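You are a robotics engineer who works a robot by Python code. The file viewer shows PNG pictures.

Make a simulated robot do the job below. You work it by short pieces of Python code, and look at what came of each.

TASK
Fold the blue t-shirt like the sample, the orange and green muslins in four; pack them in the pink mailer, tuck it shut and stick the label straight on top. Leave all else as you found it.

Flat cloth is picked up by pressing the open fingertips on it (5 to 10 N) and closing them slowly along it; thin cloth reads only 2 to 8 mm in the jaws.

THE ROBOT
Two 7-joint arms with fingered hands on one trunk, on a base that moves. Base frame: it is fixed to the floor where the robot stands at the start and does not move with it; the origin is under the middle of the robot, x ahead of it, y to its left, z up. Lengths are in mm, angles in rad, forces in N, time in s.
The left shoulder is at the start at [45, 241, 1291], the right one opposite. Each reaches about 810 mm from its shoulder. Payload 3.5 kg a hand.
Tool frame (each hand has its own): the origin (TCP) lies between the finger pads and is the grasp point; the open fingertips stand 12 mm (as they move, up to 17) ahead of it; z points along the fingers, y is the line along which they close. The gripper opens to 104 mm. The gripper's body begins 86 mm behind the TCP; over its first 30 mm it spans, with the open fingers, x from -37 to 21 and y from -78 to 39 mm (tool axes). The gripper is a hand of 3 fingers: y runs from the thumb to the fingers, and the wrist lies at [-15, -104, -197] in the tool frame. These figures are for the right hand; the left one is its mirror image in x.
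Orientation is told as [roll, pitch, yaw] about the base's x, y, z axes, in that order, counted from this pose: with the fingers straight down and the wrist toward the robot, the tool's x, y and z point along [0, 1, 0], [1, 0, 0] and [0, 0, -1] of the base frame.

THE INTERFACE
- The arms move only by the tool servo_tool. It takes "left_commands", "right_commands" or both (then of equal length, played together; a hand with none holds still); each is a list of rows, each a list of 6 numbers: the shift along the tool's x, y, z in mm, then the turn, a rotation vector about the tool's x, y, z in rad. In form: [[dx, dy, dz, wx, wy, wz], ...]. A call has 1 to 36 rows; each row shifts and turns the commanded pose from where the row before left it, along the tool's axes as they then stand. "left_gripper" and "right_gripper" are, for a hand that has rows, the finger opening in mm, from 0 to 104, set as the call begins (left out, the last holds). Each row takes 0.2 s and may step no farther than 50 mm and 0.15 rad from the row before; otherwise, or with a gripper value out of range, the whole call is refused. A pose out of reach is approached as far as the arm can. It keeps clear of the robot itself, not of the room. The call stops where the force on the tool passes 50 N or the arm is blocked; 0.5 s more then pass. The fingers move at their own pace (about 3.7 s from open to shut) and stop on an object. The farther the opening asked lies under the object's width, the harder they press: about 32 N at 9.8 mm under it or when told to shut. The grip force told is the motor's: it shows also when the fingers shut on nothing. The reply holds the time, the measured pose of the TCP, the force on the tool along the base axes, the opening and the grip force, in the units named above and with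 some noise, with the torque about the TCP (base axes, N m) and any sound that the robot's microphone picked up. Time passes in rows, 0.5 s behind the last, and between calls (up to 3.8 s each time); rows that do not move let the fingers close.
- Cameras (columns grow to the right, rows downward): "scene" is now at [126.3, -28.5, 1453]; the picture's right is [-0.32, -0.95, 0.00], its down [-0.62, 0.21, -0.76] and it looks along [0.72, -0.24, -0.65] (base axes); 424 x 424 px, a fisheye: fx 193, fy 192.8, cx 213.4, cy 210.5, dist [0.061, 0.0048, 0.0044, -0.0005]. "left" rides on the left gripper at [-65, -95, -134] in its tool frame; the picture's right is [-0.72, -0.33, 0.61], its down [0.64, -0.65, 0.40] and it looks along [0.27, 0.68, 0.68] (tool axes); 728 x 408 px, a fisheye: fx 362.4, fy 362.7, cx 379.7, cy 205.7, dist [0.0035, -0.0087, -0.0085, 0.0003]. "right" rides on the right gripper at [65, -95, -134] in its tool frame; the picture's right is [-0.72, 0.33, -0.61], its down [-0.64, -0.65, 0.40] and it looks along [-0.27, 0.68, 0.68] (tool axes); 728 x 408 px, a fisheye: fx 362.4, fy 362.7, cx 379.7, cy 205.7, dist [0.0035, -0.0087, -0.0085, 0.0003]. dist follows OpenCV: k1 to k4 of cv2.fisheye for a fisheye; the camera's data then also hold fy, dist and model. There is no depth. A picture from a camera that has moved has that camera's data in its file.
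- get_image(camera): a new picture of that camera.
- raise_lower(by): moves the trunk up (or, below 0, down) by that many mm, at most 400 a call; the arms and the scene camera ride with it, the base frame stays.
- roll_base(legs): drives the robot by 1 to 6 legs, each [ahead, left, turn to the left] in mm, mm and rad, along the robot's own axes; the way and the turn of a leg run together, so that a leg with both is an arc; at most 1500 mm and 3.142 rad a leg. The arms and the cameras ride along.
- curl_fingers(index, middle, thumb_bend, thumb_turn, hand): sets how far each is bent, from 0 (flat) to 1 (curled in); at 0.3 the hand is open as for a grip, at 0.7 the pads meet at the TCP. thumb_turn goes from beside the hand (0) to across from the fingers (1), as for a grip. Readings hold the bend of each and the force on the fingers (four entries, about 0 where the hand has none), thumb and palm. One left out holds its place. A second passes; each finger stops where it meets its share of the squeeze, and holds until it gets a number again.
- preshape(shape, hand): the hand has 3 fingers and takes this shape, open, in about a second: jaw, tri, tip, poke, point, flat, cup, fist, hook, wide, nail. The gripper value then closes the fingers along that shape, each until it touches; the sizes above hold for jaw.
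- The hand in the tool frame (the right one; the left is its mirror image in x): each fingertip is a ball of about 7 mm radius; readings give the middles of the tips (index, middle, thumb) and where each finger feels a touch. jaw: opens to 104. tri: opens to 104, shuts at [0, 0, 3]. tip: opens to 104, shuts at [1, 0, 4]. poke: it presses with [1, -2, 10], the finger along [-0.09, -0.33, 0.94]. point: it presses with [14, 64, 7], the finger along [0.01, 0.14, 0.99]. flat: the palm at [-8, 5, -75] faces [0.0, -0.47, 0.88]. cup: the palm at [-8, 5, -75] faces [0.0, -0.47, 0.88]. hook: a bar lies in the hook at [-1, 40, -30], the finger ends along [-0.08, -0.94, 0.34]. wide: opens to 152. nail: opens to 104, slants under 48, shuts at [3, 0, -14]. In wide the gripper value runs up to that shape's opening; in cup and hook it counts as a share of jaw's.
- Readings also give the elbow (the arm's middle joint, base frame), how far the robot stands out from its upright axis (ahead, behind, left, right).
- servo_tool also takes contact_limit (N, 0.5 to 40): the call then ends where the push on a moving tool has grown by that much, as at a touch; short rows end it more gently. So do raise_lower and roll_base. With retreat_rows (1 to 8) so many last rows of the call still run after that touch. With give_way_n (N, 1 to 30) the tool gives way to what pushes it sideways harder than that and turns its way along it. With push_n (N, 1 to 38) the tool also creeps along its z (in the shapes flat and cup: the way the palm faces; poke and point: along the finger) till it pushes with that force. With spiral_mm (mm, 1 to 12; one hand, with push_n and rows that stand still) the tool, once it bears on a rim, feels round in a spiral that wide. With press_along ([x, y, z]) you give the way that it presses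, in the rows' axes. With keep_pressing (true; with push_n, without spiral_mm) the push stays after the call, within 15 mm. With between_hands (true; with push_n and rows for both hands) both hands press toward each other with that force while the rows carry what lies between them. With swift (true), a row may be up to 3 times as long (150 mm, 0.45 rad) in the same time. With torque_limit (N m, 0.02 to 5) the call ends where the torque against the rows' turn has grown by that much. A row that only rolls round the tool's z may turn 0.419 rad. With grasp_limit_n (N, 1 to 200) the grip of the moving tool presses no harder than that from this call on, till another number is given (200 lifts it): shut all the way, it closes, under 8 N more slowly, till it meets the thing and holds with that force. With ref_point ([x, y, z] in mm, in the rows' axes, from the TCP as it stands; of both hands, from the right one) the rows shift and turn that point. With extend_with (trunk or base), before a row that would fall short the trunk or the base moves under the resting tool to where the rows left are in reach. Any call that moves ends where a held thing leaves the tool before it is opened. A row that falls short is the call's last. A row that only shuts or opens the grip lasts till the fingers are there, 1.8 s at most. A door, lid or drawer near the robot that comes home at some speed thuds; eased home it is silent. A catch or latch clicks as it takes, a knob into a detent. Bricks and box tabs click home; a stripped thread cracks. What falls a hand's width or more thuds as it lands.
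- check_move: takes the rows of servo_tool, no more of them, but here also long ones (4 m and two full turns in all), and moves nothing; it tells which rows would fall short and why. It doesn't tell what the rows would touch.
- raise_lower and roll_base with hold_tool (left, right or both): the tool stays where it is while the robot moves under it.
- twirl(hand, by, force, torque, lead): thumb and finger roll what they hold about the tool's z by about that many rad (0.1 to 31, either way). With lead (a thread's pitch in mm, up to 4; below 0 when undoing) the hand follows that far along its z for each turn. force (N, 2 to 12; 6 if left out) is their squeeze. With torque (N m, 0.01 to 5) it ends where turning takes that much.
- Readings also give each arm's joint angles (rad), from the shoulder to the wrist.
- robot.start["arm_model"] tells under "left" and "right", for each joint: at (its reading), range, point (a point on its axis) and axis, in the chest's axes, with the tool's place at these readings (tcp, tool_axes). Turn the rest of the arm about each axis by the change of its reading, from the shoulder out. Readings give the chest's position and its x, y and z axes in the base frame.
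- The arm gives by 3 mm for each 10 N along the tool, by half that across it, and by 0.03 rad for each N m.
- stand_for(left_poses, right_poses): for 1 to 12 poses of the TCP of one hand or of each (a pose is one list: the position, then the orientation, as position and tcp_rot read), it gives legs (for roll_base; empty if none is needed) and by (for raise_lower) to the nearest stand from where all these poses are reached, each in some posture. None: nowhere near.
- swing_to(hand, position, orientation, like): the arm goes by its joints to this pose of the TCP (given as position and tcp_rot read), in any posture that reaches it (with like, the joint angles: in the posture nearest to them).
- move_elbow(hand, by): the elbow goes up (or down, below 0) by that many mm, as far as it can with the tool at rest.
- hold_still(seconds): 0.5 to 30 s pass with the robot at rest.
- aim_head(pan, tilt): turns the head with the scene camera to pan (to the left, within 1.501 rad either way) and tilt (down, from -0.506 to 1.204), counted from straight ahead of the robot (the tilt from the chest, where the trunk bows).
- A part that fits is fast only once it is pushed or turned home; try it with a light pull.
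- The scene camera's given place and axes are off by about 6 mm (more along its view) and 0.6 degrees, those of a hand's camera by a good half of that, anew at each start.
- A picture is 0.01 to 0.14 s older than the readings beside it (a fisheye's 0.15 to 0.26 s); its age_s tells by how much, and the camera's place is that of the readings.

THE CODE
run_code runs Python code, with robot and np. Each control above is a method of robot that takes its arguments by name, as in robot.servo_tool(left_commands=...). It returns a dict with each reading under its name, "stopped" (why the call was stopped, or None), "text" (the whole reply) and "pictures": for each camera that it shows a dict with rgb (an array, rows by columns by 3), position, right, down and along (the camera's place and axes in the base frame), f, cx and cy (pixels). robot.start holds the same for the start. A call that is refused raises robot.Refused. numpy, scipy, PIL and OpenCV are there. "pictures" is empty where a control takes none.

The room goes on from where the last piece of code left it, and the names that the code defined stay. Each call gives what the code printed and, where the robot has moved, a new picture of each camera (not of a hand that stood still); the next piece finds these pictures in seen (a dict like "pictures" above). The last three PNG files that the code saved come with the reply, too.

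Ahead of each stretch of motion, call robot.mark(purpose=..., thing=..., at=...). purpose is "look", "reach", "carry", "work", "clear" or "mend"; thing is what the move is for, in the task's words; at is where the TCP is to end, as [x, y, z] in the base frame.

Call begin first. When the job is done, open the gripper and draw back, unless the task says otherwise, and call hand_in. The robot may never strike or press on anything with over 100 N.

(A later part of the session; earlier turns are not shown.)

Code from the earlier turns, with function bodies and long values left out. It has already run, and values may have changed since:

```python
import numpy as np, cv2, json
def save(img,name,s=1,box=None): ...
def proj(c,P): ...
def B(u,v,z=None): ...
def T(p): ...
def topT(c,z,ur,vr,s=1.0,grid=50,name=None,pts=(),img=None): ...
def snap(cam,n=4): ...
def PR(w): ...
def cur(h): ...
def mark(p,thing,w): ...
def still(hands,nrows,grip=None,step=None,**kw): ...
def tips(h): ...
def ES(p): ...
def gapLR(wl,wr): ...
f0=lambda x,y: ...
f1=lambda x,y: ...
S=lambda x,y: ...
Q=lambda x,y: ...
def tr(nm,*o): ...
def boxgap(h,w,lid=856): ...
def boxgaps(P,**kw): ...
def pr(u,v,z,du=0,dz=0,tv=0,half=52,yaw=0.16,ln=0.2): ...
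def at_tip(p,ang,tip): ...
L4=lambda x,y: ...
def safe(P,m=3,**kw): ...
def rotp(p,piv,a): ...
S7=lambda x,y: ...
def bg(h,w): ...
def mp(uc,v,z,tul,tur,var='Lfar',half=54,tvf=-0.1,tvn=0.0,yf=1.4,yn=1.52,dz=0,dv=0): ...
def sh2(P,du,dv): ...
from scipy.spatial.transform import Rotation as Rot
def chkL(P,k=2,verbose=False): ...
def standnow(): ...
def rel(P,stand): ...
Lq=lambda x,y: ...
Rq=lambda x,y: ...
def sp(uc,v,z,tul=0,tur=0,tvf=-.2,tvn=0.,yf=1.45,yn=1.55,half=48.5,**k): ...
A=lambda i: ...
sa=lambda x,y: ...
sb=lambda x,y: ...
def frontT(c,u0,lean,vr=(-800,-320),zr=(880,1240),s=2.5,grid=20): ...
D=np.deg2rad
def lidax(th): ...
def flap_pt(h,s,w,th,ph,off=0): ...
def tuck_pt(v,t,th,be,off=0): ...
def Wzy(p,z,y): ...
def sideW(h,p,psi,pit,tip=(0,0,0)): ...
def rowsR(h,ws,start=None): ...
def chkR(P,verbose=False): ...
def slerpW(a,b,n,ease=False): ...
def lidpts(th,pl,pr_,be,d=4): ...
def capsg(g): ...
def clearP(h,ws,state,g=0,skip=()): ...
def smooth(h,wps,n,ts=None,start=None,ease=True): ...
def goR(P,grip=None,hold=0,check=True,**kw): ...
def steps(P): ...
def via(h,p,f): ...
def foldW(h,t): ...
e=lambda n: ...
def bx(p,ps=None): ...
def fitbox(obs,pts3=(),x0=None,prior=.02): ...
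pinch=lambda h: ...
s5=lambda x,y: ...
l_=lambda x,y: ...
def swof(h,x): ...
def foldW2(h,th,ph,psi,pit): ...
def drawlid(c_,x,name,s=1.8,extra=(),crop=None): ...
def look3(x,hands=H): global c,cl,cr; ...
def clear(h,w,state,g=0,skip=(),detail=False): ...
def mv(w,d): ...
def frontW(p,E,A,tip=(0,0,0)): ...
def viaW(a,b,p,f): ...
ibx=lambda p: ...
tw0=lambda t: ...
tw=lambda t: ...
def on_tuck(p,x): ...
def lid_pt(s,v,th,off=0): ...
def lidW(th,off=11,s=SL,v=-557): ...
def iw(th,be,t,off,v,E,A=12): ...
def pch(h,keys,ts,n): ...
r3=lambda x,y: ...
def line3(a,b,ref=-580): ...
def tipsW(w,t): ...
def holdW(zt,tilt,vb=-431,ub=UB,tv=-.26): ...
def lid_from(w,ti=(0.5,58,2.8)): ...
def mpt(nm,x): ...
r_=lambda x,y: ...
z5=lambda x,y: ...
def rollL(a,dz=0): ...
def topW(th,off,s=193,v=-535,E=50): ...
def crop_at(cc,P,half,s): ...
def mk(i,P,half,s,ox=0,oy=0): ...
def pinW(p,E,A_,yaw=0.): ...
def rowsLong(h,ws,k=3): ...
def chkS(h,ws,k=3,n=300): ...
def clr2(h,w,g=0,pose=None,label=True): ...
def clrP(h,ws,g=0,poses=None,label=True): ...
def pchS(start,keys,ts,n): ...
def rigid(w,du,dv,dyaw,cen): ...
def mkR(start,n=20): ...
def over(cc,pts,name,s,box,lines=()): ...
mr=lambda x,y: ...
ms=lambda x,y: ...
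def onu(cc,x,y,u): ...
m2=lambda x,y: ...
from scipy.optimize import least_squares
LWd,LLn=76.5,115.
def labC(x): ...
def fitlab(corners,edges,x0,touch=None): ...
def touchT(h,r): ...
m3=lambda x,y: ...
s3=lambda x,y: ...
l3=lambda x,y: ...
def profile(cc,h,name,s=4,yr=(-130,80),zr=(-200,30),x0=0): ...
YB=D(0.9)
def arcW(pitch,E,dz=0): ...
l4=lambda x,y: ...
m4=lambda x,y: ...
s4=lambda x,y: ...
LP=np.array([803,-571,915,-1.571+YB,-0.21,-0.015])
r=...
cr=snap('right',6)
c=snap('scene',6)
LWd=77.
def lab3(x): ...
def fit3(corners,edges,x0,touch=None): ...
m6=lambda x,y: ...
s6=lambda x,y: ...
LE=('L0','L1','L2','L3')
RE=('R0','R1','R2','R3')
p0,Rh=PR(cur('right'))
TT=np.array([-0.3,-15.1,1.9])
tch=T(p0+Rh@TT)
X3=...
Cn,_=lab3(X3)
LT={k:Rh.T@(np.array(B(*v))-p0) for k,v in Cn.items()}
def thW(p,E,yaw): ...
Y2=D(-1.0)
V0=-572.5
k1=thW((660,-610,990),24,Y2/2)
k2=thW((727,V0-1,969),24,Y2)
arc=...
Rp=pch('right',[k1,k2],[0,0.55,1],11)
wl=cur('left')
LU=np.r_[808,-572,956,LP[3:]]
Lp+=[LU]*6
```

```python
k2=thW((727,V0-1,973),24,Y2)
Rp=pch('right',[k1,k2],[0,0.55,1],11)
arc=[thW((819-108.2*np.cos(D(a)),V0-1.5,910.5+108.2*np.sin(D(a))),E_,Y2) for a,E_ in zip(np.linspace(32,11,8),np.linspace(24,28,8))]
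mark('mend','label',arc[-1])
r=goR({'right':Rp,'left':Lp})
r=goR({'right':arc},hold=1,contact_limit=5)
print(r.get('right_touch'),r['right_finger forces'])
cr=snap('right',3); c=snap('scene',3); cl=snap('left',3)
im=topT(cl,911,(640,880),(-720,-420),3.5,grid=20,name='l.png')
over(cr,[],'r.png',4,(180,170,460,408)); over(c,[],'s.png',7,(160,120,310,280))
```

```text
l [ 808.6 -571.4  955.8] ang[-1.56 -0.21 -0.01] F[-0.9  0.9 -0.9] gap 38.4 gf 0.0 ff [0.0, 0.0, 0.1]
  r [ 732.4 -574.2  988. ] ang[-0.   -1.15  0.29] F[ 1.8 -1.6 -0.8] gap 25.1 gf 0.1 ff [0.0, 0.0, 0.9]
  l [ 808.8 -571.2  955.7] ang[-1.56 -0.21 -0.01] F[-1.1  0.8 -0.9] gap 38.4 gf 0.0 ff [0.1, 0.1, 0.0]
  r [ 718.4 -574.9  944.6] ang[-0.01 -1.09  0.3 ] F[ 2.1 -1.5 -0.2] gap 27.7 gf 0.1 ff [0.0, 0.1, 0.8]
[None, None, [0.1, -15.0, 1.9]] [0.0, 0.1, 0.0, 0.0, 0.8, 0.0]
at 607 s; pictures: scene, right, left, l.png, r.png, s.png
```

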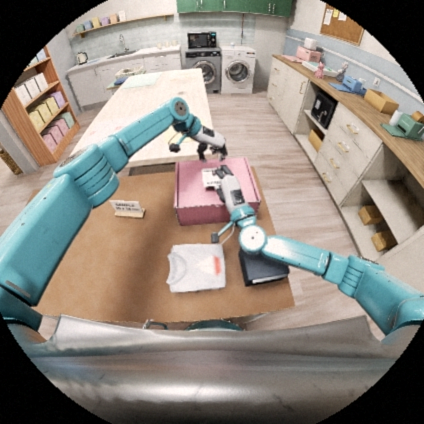

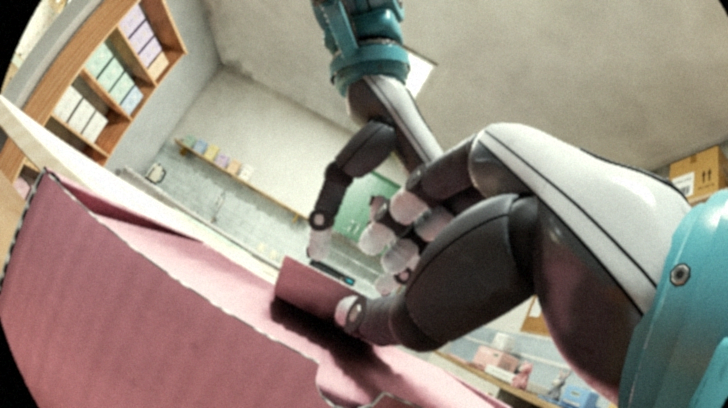

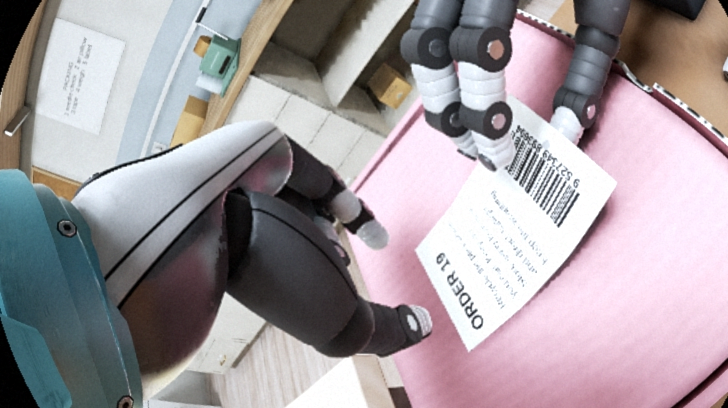

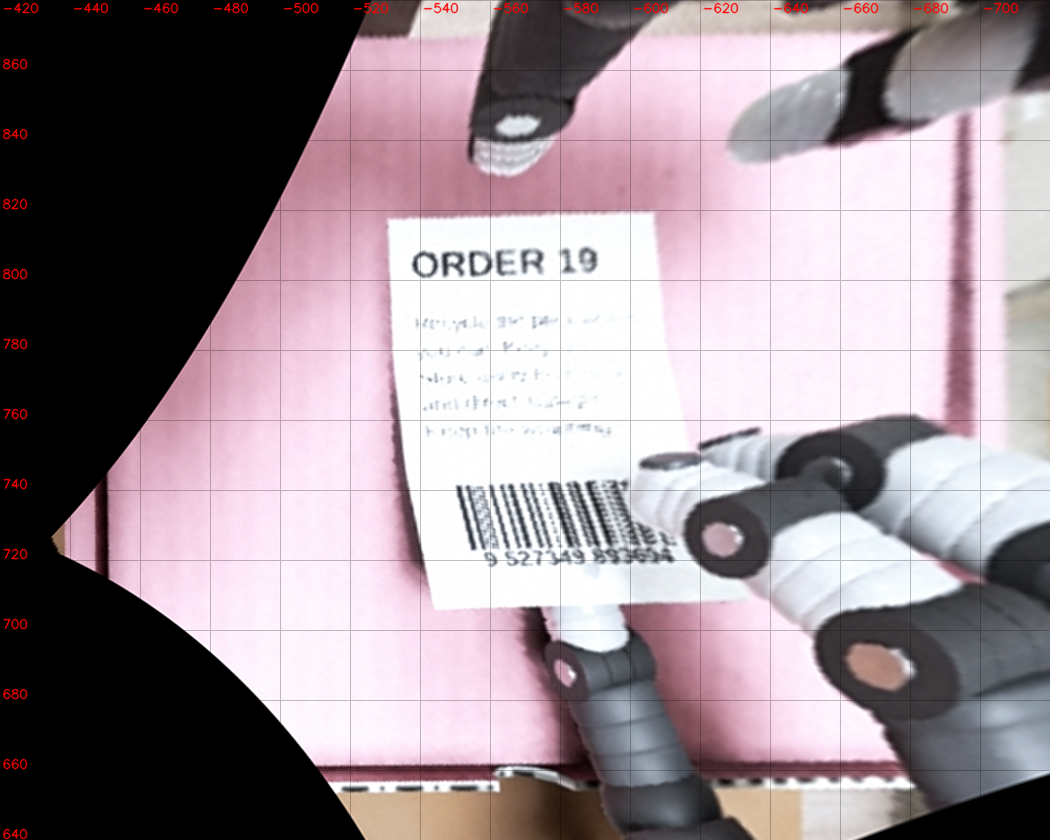

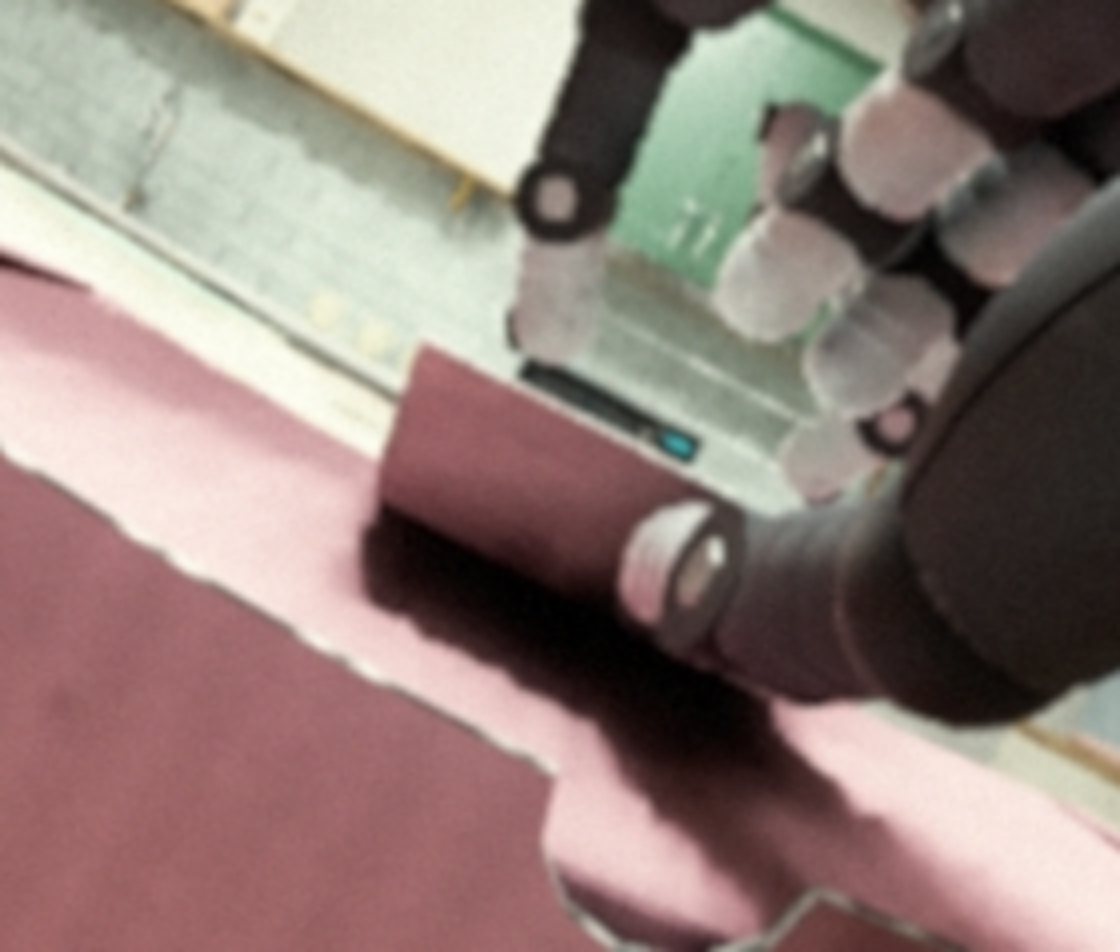

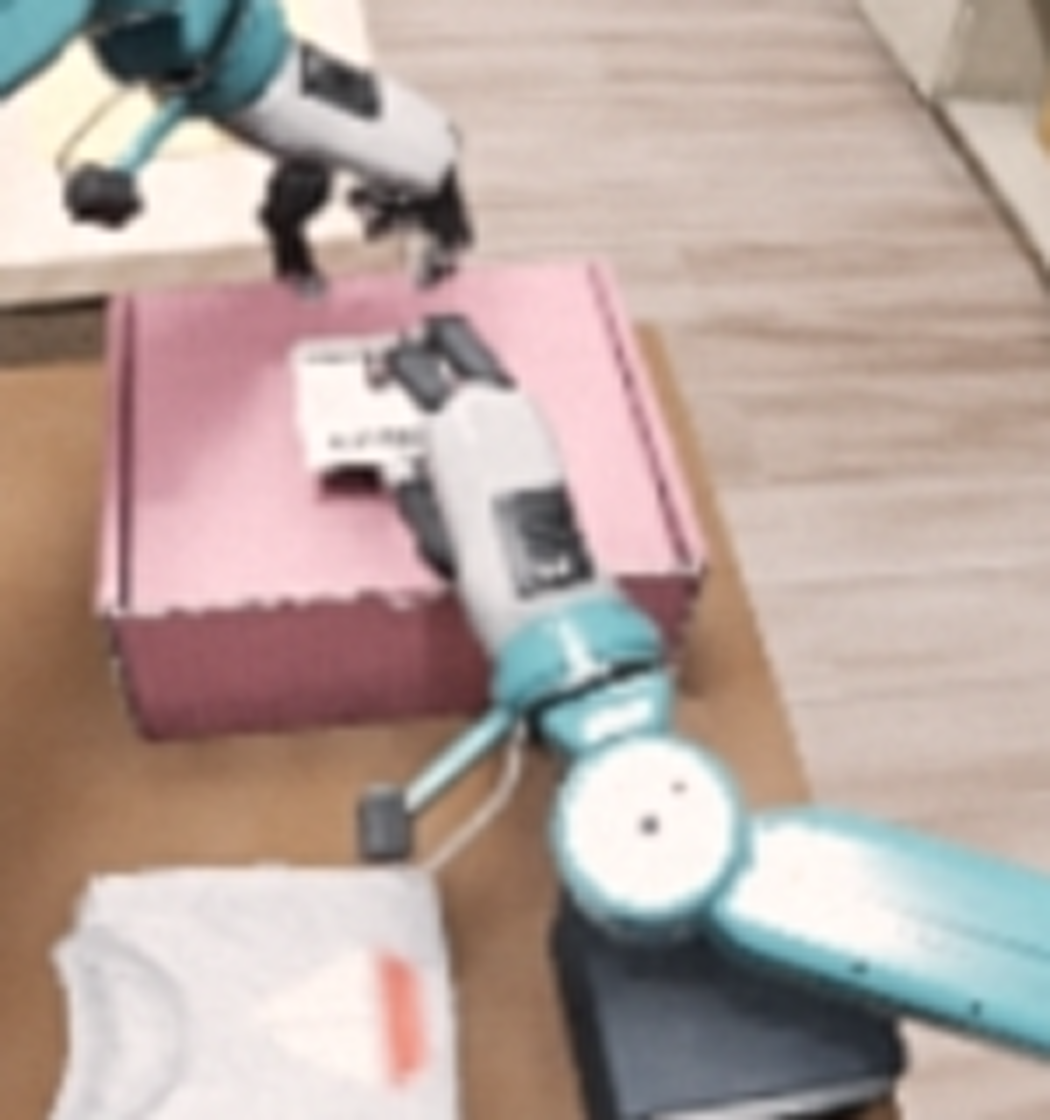

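```python
LP=np.array([799,-569,923.5,-1.571+YB,-0.21,-0.02])
mark('work','label',mv(LP,(0,0,-3)))
r=goR({'left':slerpW(cur('left'),LP,5,True)},grip={'left':31})
r=still(['left'],9,push_n=10,keep_pressing=True)
print(tips('left'),r.get('left_touch'),r['left_finger forces'])
cr=snap('right',2); cl=snap('left',2)
im=topT(cl,911,(640,880),(-720,-420),3.5,grid=20,name='l.png')
over(cr,[],'r.png',4,(180,170,460,408))
```

```text
l [ 799.3 -569.2  923.5] ang[-1.56 -0.2  -0.02] F[0.3 0.4 0. ] gap 31.2 gf 0.1 ff [0.0, 0.0, 0.0]
  r [ 718.4 -574.9  944.7] ang[-0.01 -1.09  0.3 ] F[ 2.2 -1.5 -0.1] gap 25.1 gf 0.0 ff [0.1, 0.0, 0.9]
  l [ 799.4 -569.8  921.3] ang[-1.55 -0.2  -0.01] F[-2.7  2.5  8.4] gap 31.5 gf 0.1 ff [0.0, 0.0, 9.2]
  r [ 717.5 -574.3  945.4] ang[-0.01 -1.09  0.3 ] F[ 2.1 -1.3 -0.5] gap 26.6 gf 0.1 ff [0.0, 0.1, 0.4]
[[ 800.8 -591.9  917.2]
 [ 798.5 -565.5  969. ]
 [ 800.2 -546.1  917.5]] [None, None, [-3.1, -26.2, 11.7]] [0.0, 0.0, 0.0, 0.1, 9.2, 0.1]
at 610 s; pictures: scene, left, l.png, r.png
```

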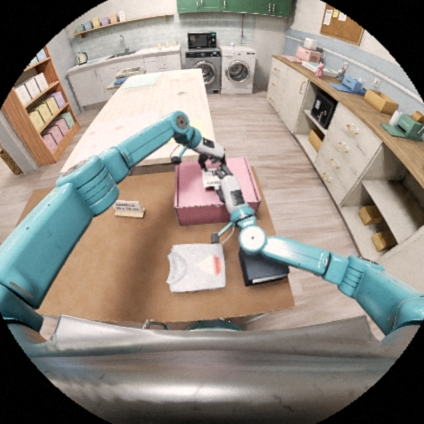

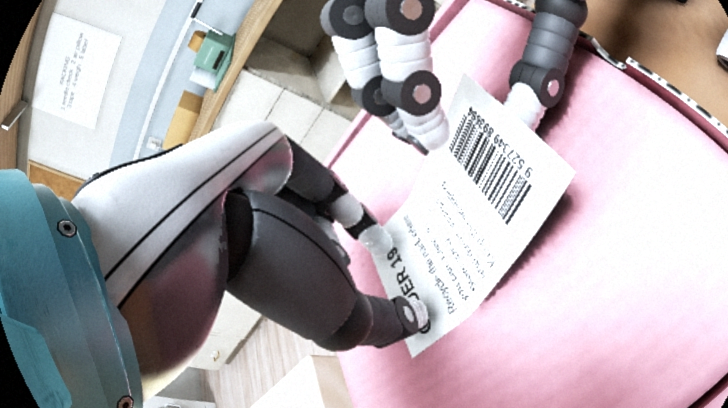

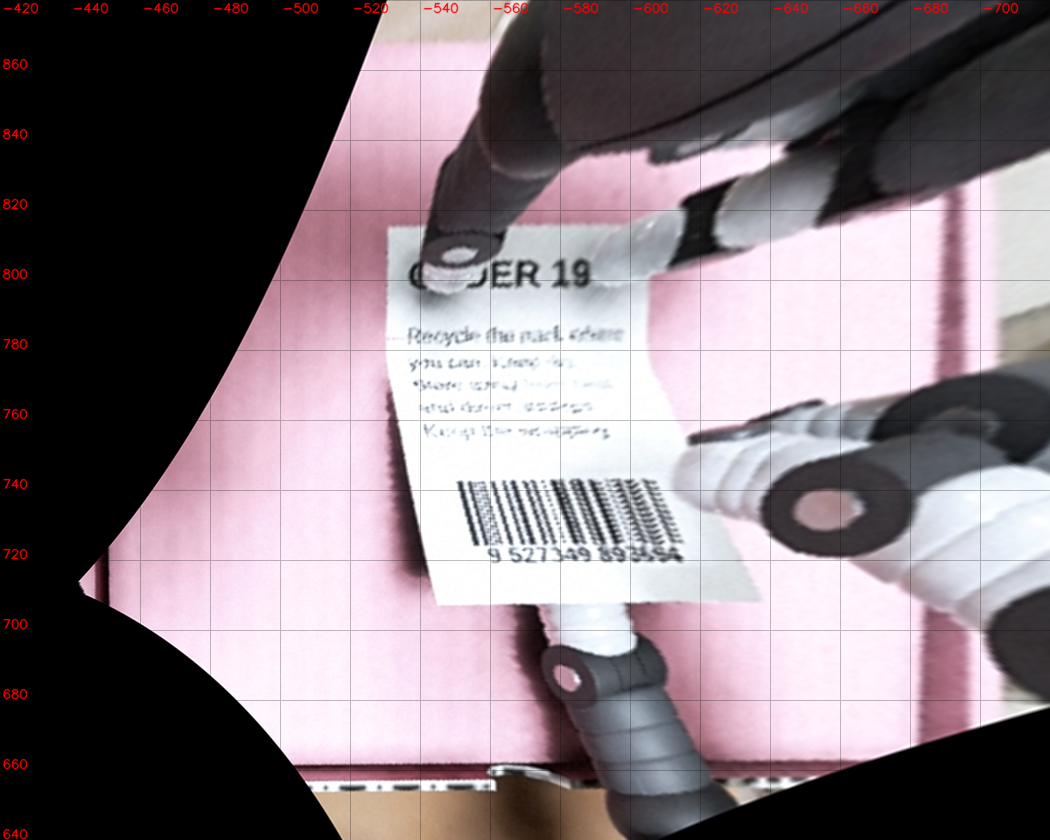

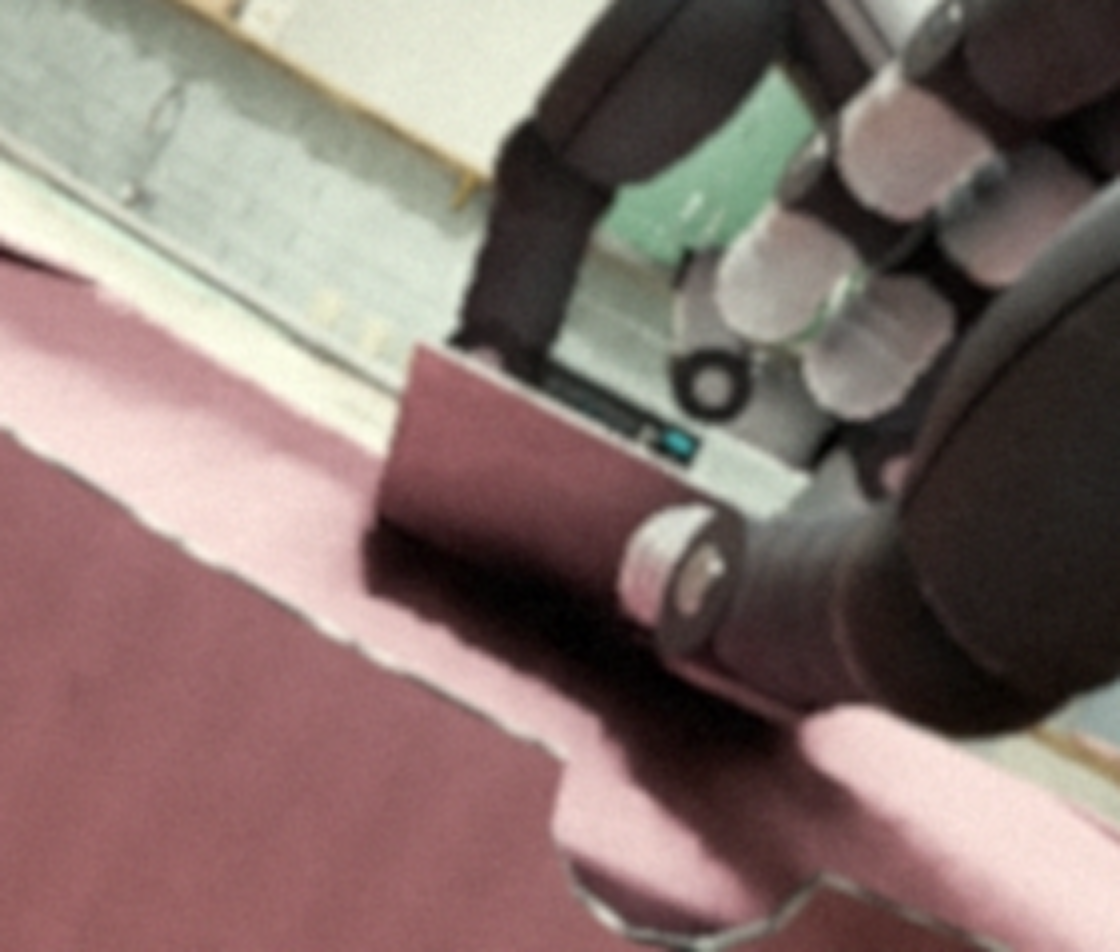

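```python
wr=cur('right'); w2=mv(wr,(-26,-2,2))
mark('clear','label',w2)
r=goR({'right':slerpW(wr,w2,6)},hold=1,contact_limit=7)
print(r.get('right_touch'),r['right_finger forces'],r['left_finger forces'])
cr=snap('right',2); cl=snap('left',2)
im=topT(cl,911,(640,880),(-720,-420),3.5,grid=20,name='l.png')
over(cr,[],'r.png',4,(180,170,460,408))
```

```text
STOPPED: stopped in row 3 (right hand): the force on the tool changed by as much as was asked; the commanded pose now lies on the row's line, as far along as the tool got
  l [ 799.5 -570.6  921.6] ang[-1.55 -0.21 -0.02] F[-1.5  0.5  9.7] gap 29.6 gf 0.0 ff [0.0, 0.1, 9.8]
  r [ 715.  -575.2  946. ] ang[-0.01 -1.09  0.3 ] F[ 2.  -1.8 -0.3] gap 25.8 gf 0.1 ff [0.1, 0.1, 0.0]
None [0.1, 0.1, 0.1, 0.0, 0.0, 0.0] [0.0, 0.1, 0.1, 0.0, 9.8, 0.1]
at 612 s; pictures: scene, l.png, r.png
```

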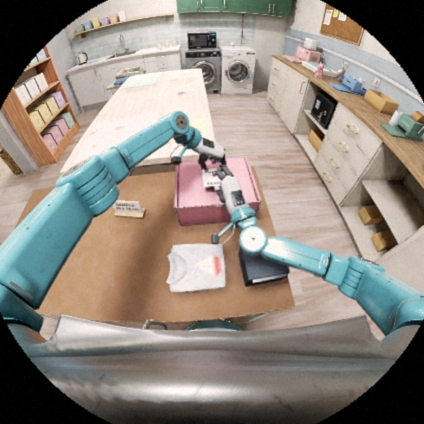

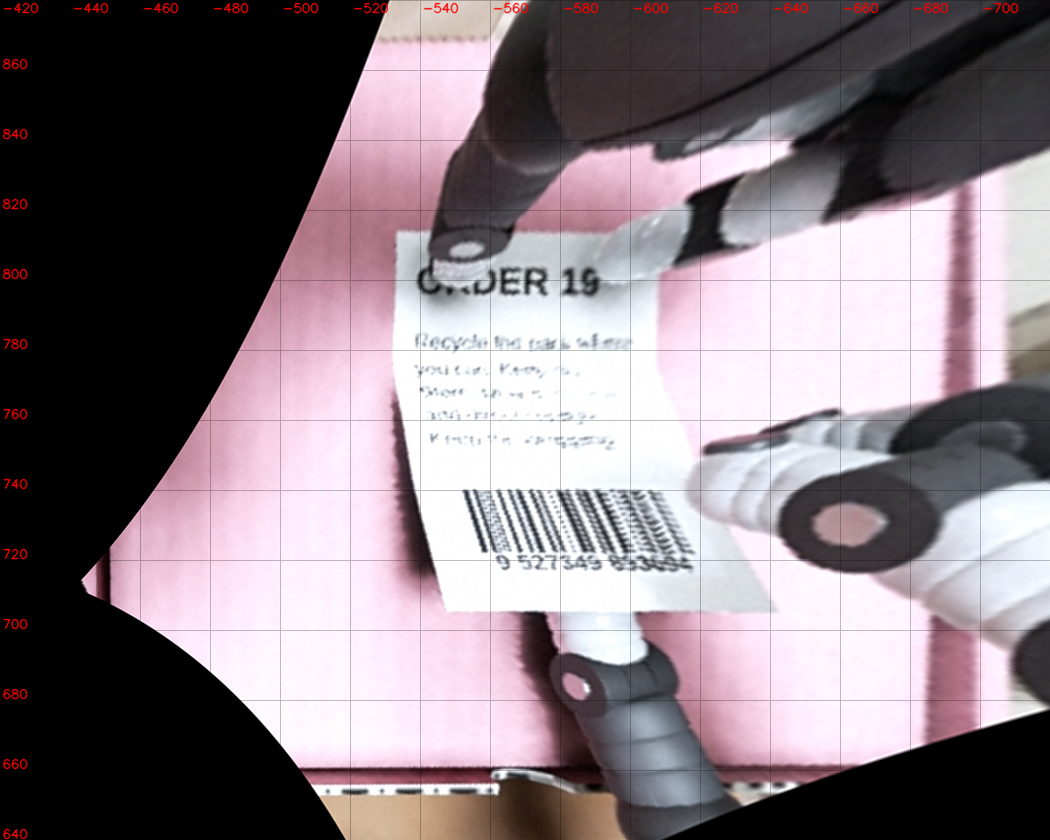

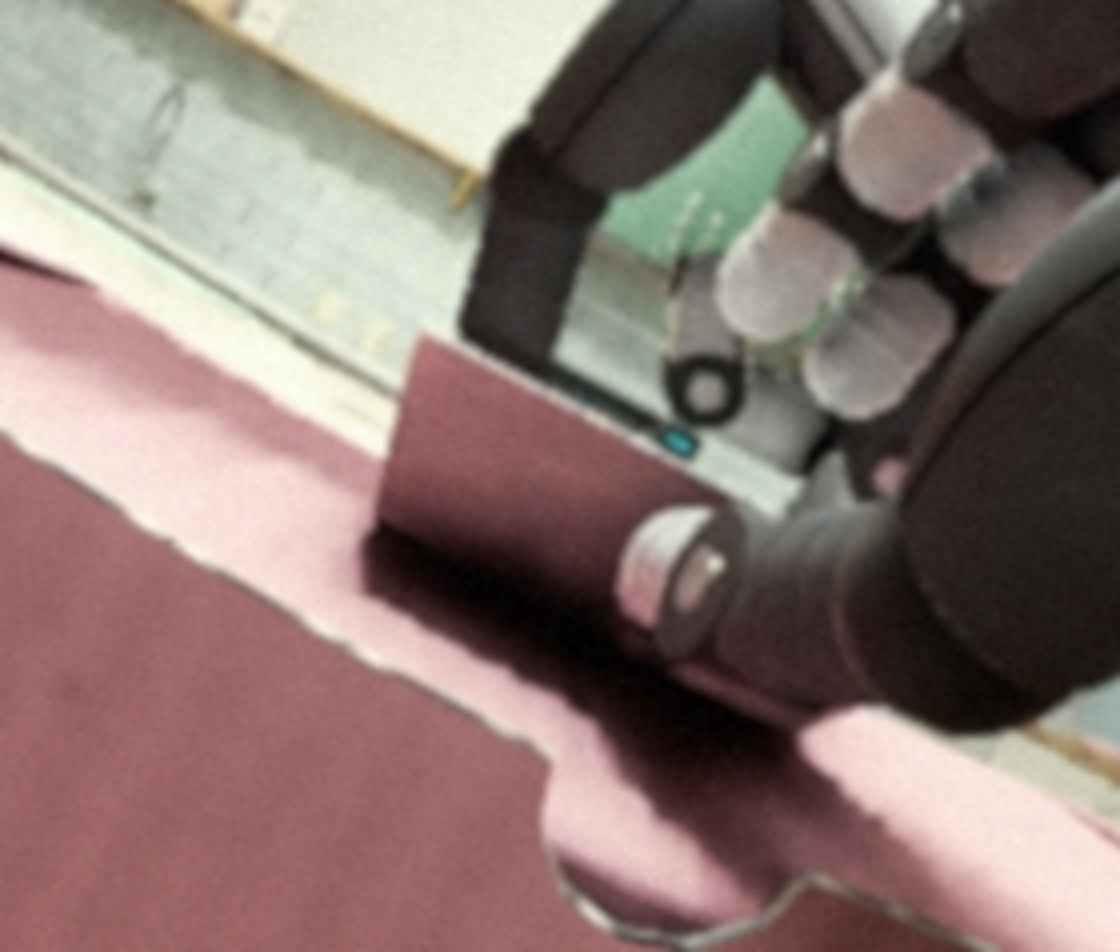

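```python
wr=cur('right'); w2=mv(wr,(-23,-2,1))
mark('clear','label',w2)
Rp=[mv(wr,np.array((-23,-2,1))*t) for t in (0.08,0.17,0.28,0.42,0.6,0.8,1)]
r=goR({'right':Rp},hold=1,contact_limit=7)
print(r.get('right_touch'),r['right_finger forces'],r['left_finger forces'])
cr=snap('right',2); cl=snap('left',2)
im=topT(cl,911,(640,880),(-720,-420),3.5,grid=20,name='l.png')
over(cr,[],'r.png',4,(180,170,460,408))
```

```text
l [ 800.3 -571.4  921.7] ang[-1.55 -0.21 -0.02] F[-1.2 -1.5  9.1] gap 31.5 gf 0.0 ff [0.0, 0.0, 9.7]
  r [ 692.4 -577.4  947. ] ang[-0.01 -1.09  0.3 ] F[ 2.1 -1.5 -0.3] gap 25.8 gf 0.1 ff [0.0, 0.1, 0.0]
None [0.0, 0.1, 0.0, 0.1, 0.0, 0.0] [0.0, 0.0, 0.1, 0.0, 9.7, 0.0]
at 614 s; pictures: scene, right, l.png, r.png
```

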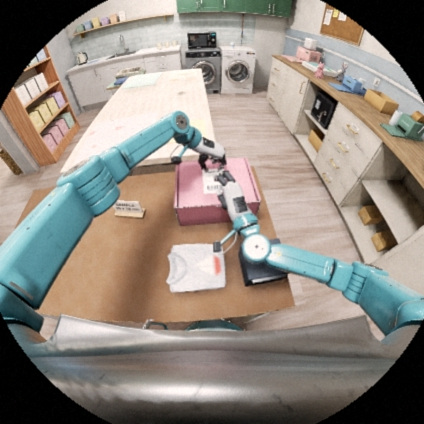

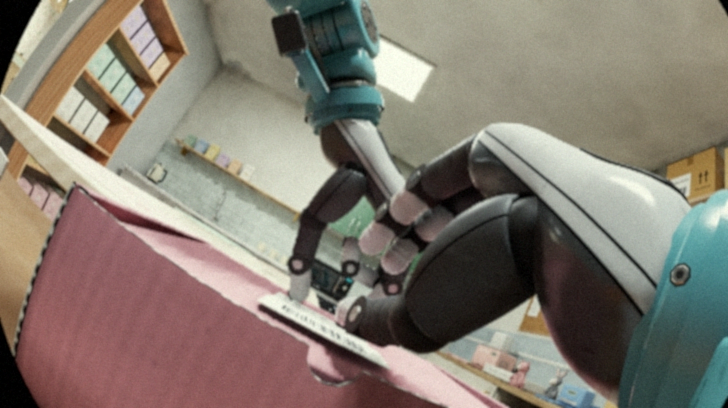

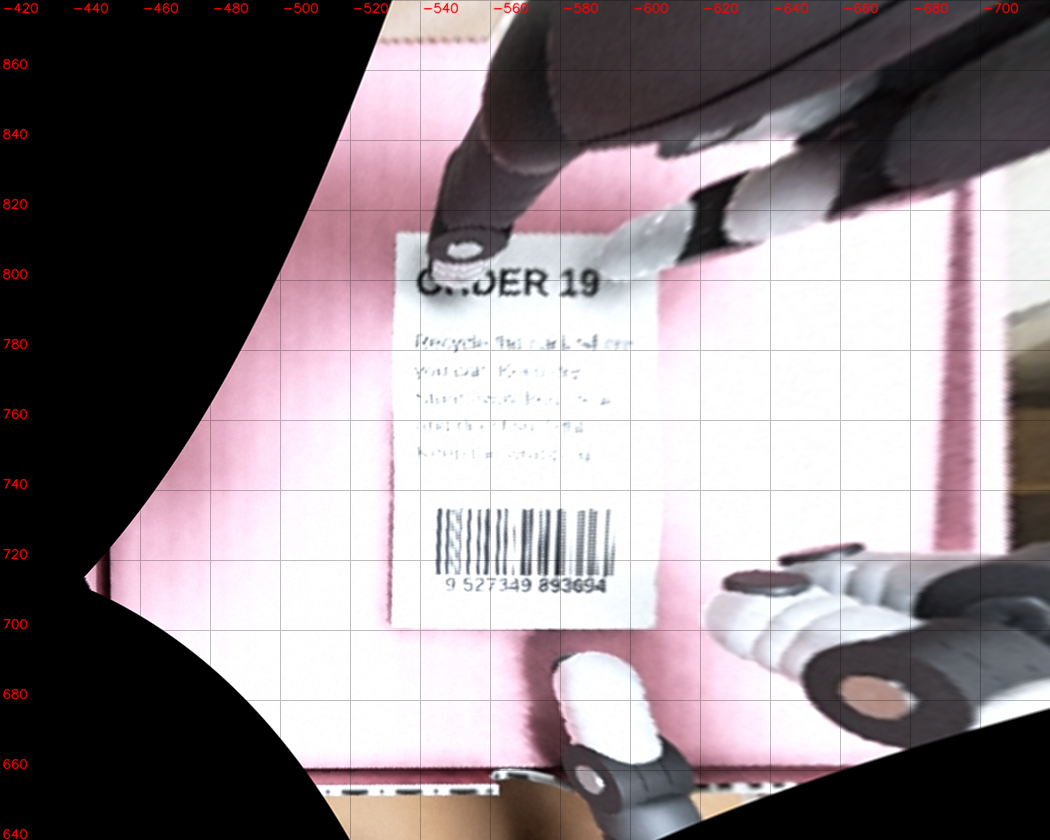

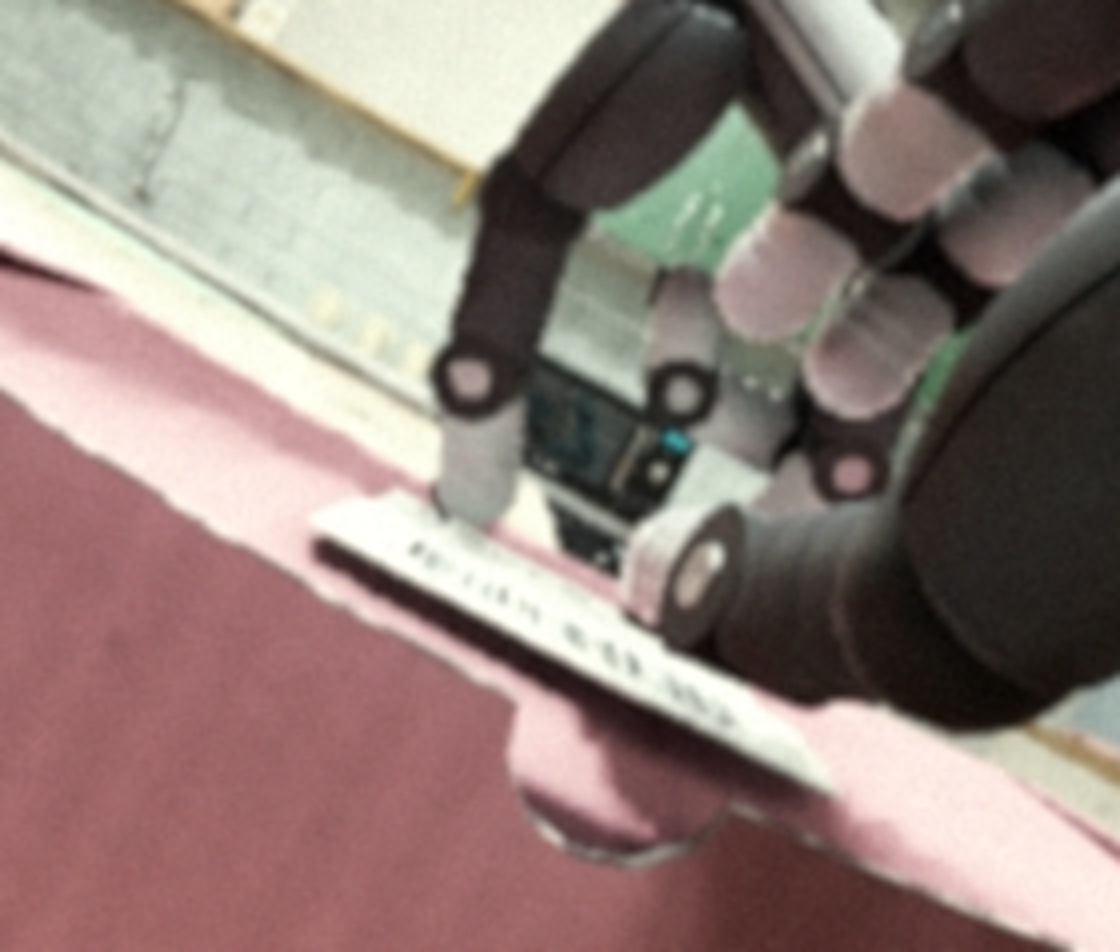

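```python
wr=cur('right'); wl=cur('left')
RB=pinW((520,-740,1015),D(26),D(20),0)
Rp=pch('right',[mv(wr,(-30,-8,14)),RB],[0,0.3,1],11)
ang=(-1.571,-0.21,0.015)
L2=np.r_[757,-570,922,ang]
Lp=[np.r_[wl[:2],wl[2]+3.5,wl[3:]],np.r_[798,-571,930,-1.56,-0.21,-0.005]]+pchS(np.r_[798,-571,930,-1.56,-0.21,-0.005],[np.r_[766,-570,931,ang],mv(L2,(0,0,2))],[0,0.65,1],7); Lp+=[Lp[-1]]*2
print(chkR({'right':Rp,'left':Lp}),clrP('right',Rp,26,label=False),min(gapLR(a,b) for a,b in zip(Lp,Rp)))
if chkR({'right':Rp,'left':Lp})=='ok':
    mark('work','label',L2)
    r=goR({'right':Rp,'left':Lp})
    r=still(['left'],10,push_n=12)
    print(tips('left'),r.get('left_touch'),r['left_finger forces'])
    cl=snap('left',2); cr=snap('right',2)
    im=topT(cl,909,(640,880),(-720,-420),3.5,grid=20,name='l.png'); over(cr,[],'r.png',4,(20,200,330,408))
```

```text
ok {'box': 3, 'printer': 14, 'table': 87, 'shirt': 81, 'sign': 264} 75.95726268819118
  l [ 757.2 -568.   919.5] ang[-1.57 -0.21  0.01] F[-0.4  0.4  2.8] gap 32.3 gf 0.1 ff [3.0, 0.0, 0.0]
  r [ 517.8 -740.4 1015.9] ang[-0.   -1.11  0.35] F[ 2.3 -1.  -0.8] gap 25.8 gf 0.1 ff [0.0, 0.0, 0.0]
  l [ 757.6 -569.   919.4] ang[-1.57 -0.21  0.  ] F[-3.1  3.  11.2] gap 31.2 gf 0.1 ff [10.3, 0.0, 1.8]
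  r [ 517.1 -740.5 1016. ] ang[-0.   -1.11  0.35] F[ 2.4 -1.3 -0.6] gap 25.8 gf 0.1 ff [0.1, 0.1, 0.0]
[[ 758.5 -591.   914.9]
 [ 756.4 -565.6  967.2]
 [ 757.6 -544.4  917. ]] [[-2.9, 23.0, 12.6], None, [-3.5, -27.4, 12.2]] [10.3, 0.0, 0.0, 0.0, 1.8, 0.0]
at 618 s; pictures: scene, right, left, l.png, r.png
```

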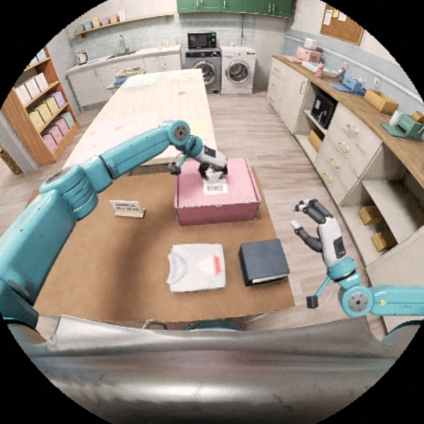

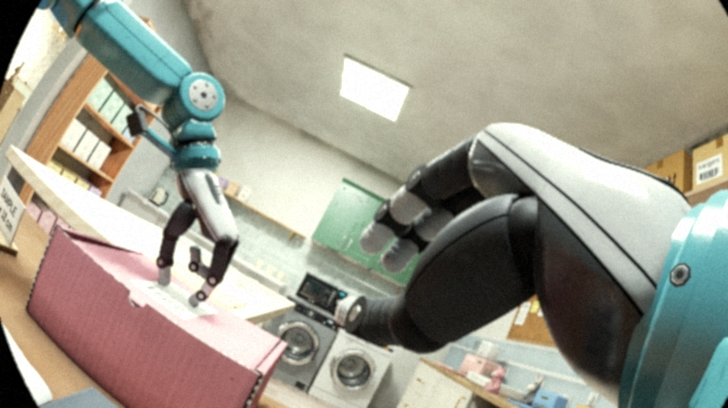

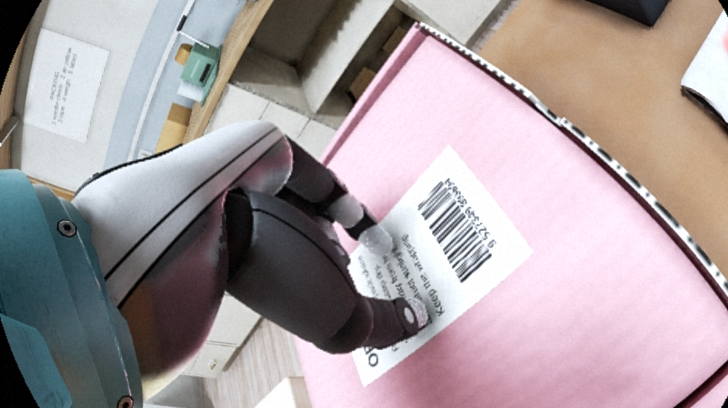

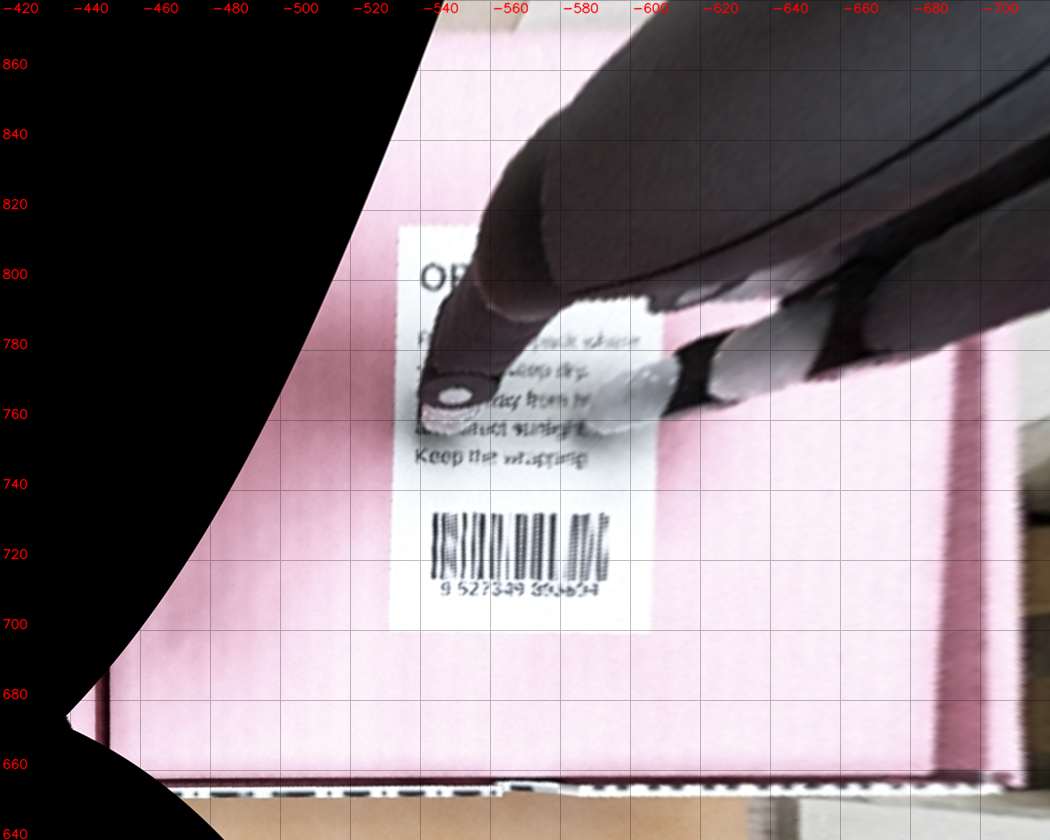

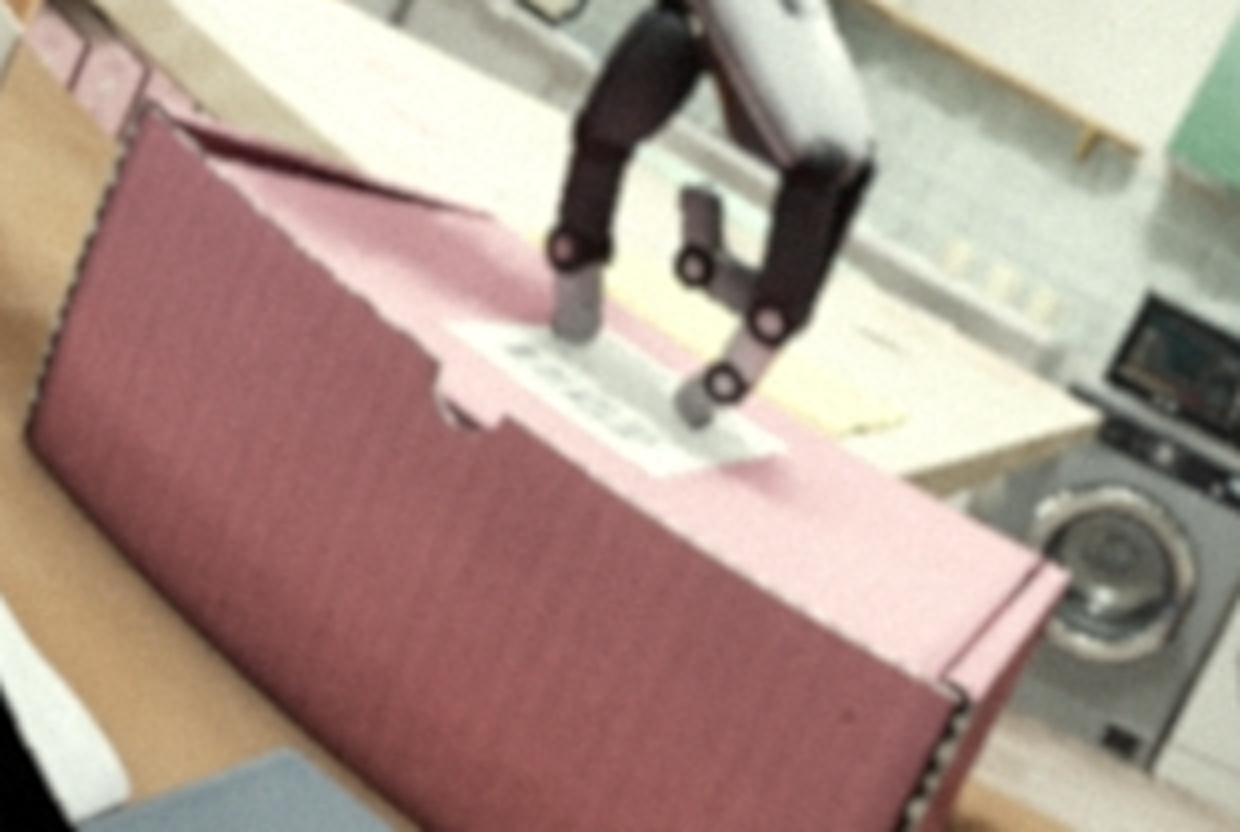

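```python
wl=cur('left')
ang=(-1.571,-0.21,0.003)
Lp=pch('left',[np.r_[757,-569,930,ang],np.r_[740,-569,933,ang],np.r_[720,-569,929,ang],np.r_[715,-569,923,ang]],[0,0.25,0.5,0.78,1],8)
mark('work','label',np.r_[716,-569,917])
r=goR({'left':Lp})
r=still(['left'],10,push_n=11)
print(tips('left'),r.get('left_touch'),r['left_finger forces'])
cl=snap('left',2); cr=snap('right',2)
im=topT(cl,907,(640,880),(-720,-420),3.5,grid=20,name='l.png'); over(cr,[],'r.png',4,(20,200,330,408))
```

```text
l [ 716.2 -568.5  918. ] ang[-1.57 -0.21  0.01] F[0.3 1.7 2.2] gap 31.9 gf 0.1 ff [2.9, 0.1, 0.0]
  r [ 518.  -740.6 1015.7] ang[-0.   -1.11  0.35] F[ 2.4 -1.5 -0.6] gap 25.8 gf 0.1 ff [0.0, 0.1, 0.0]
  l [ 716.4 -568.8  917.6] ang[-1.57 -0.21  0.  ] F[-1.7  3.  11.5] gap 32.7 gf 0.0 ff [7.4, 0.0, 4.6]
  r [ 517.3 -740.4 1015.9] ang[-0.   -1.11  0.35] F[ 2.4 -1.5 -0.7] gap 25.8 gf 0.1 ff [0.0, 0.1, 0.0]
[[ 717.4 -590.8  913. ]
 [ 715.2 -565.6  965.4]
 [ 716.9 -545.8  914.5]] [[-2.8, 23.9, 12.0], None, [-4.3, -25.4, 12.2]] [7.4, 0.0, 0.0, 0.2, 4.6, 0.1]
at 623 s; pictures: scene, left, l.png, r.png
```

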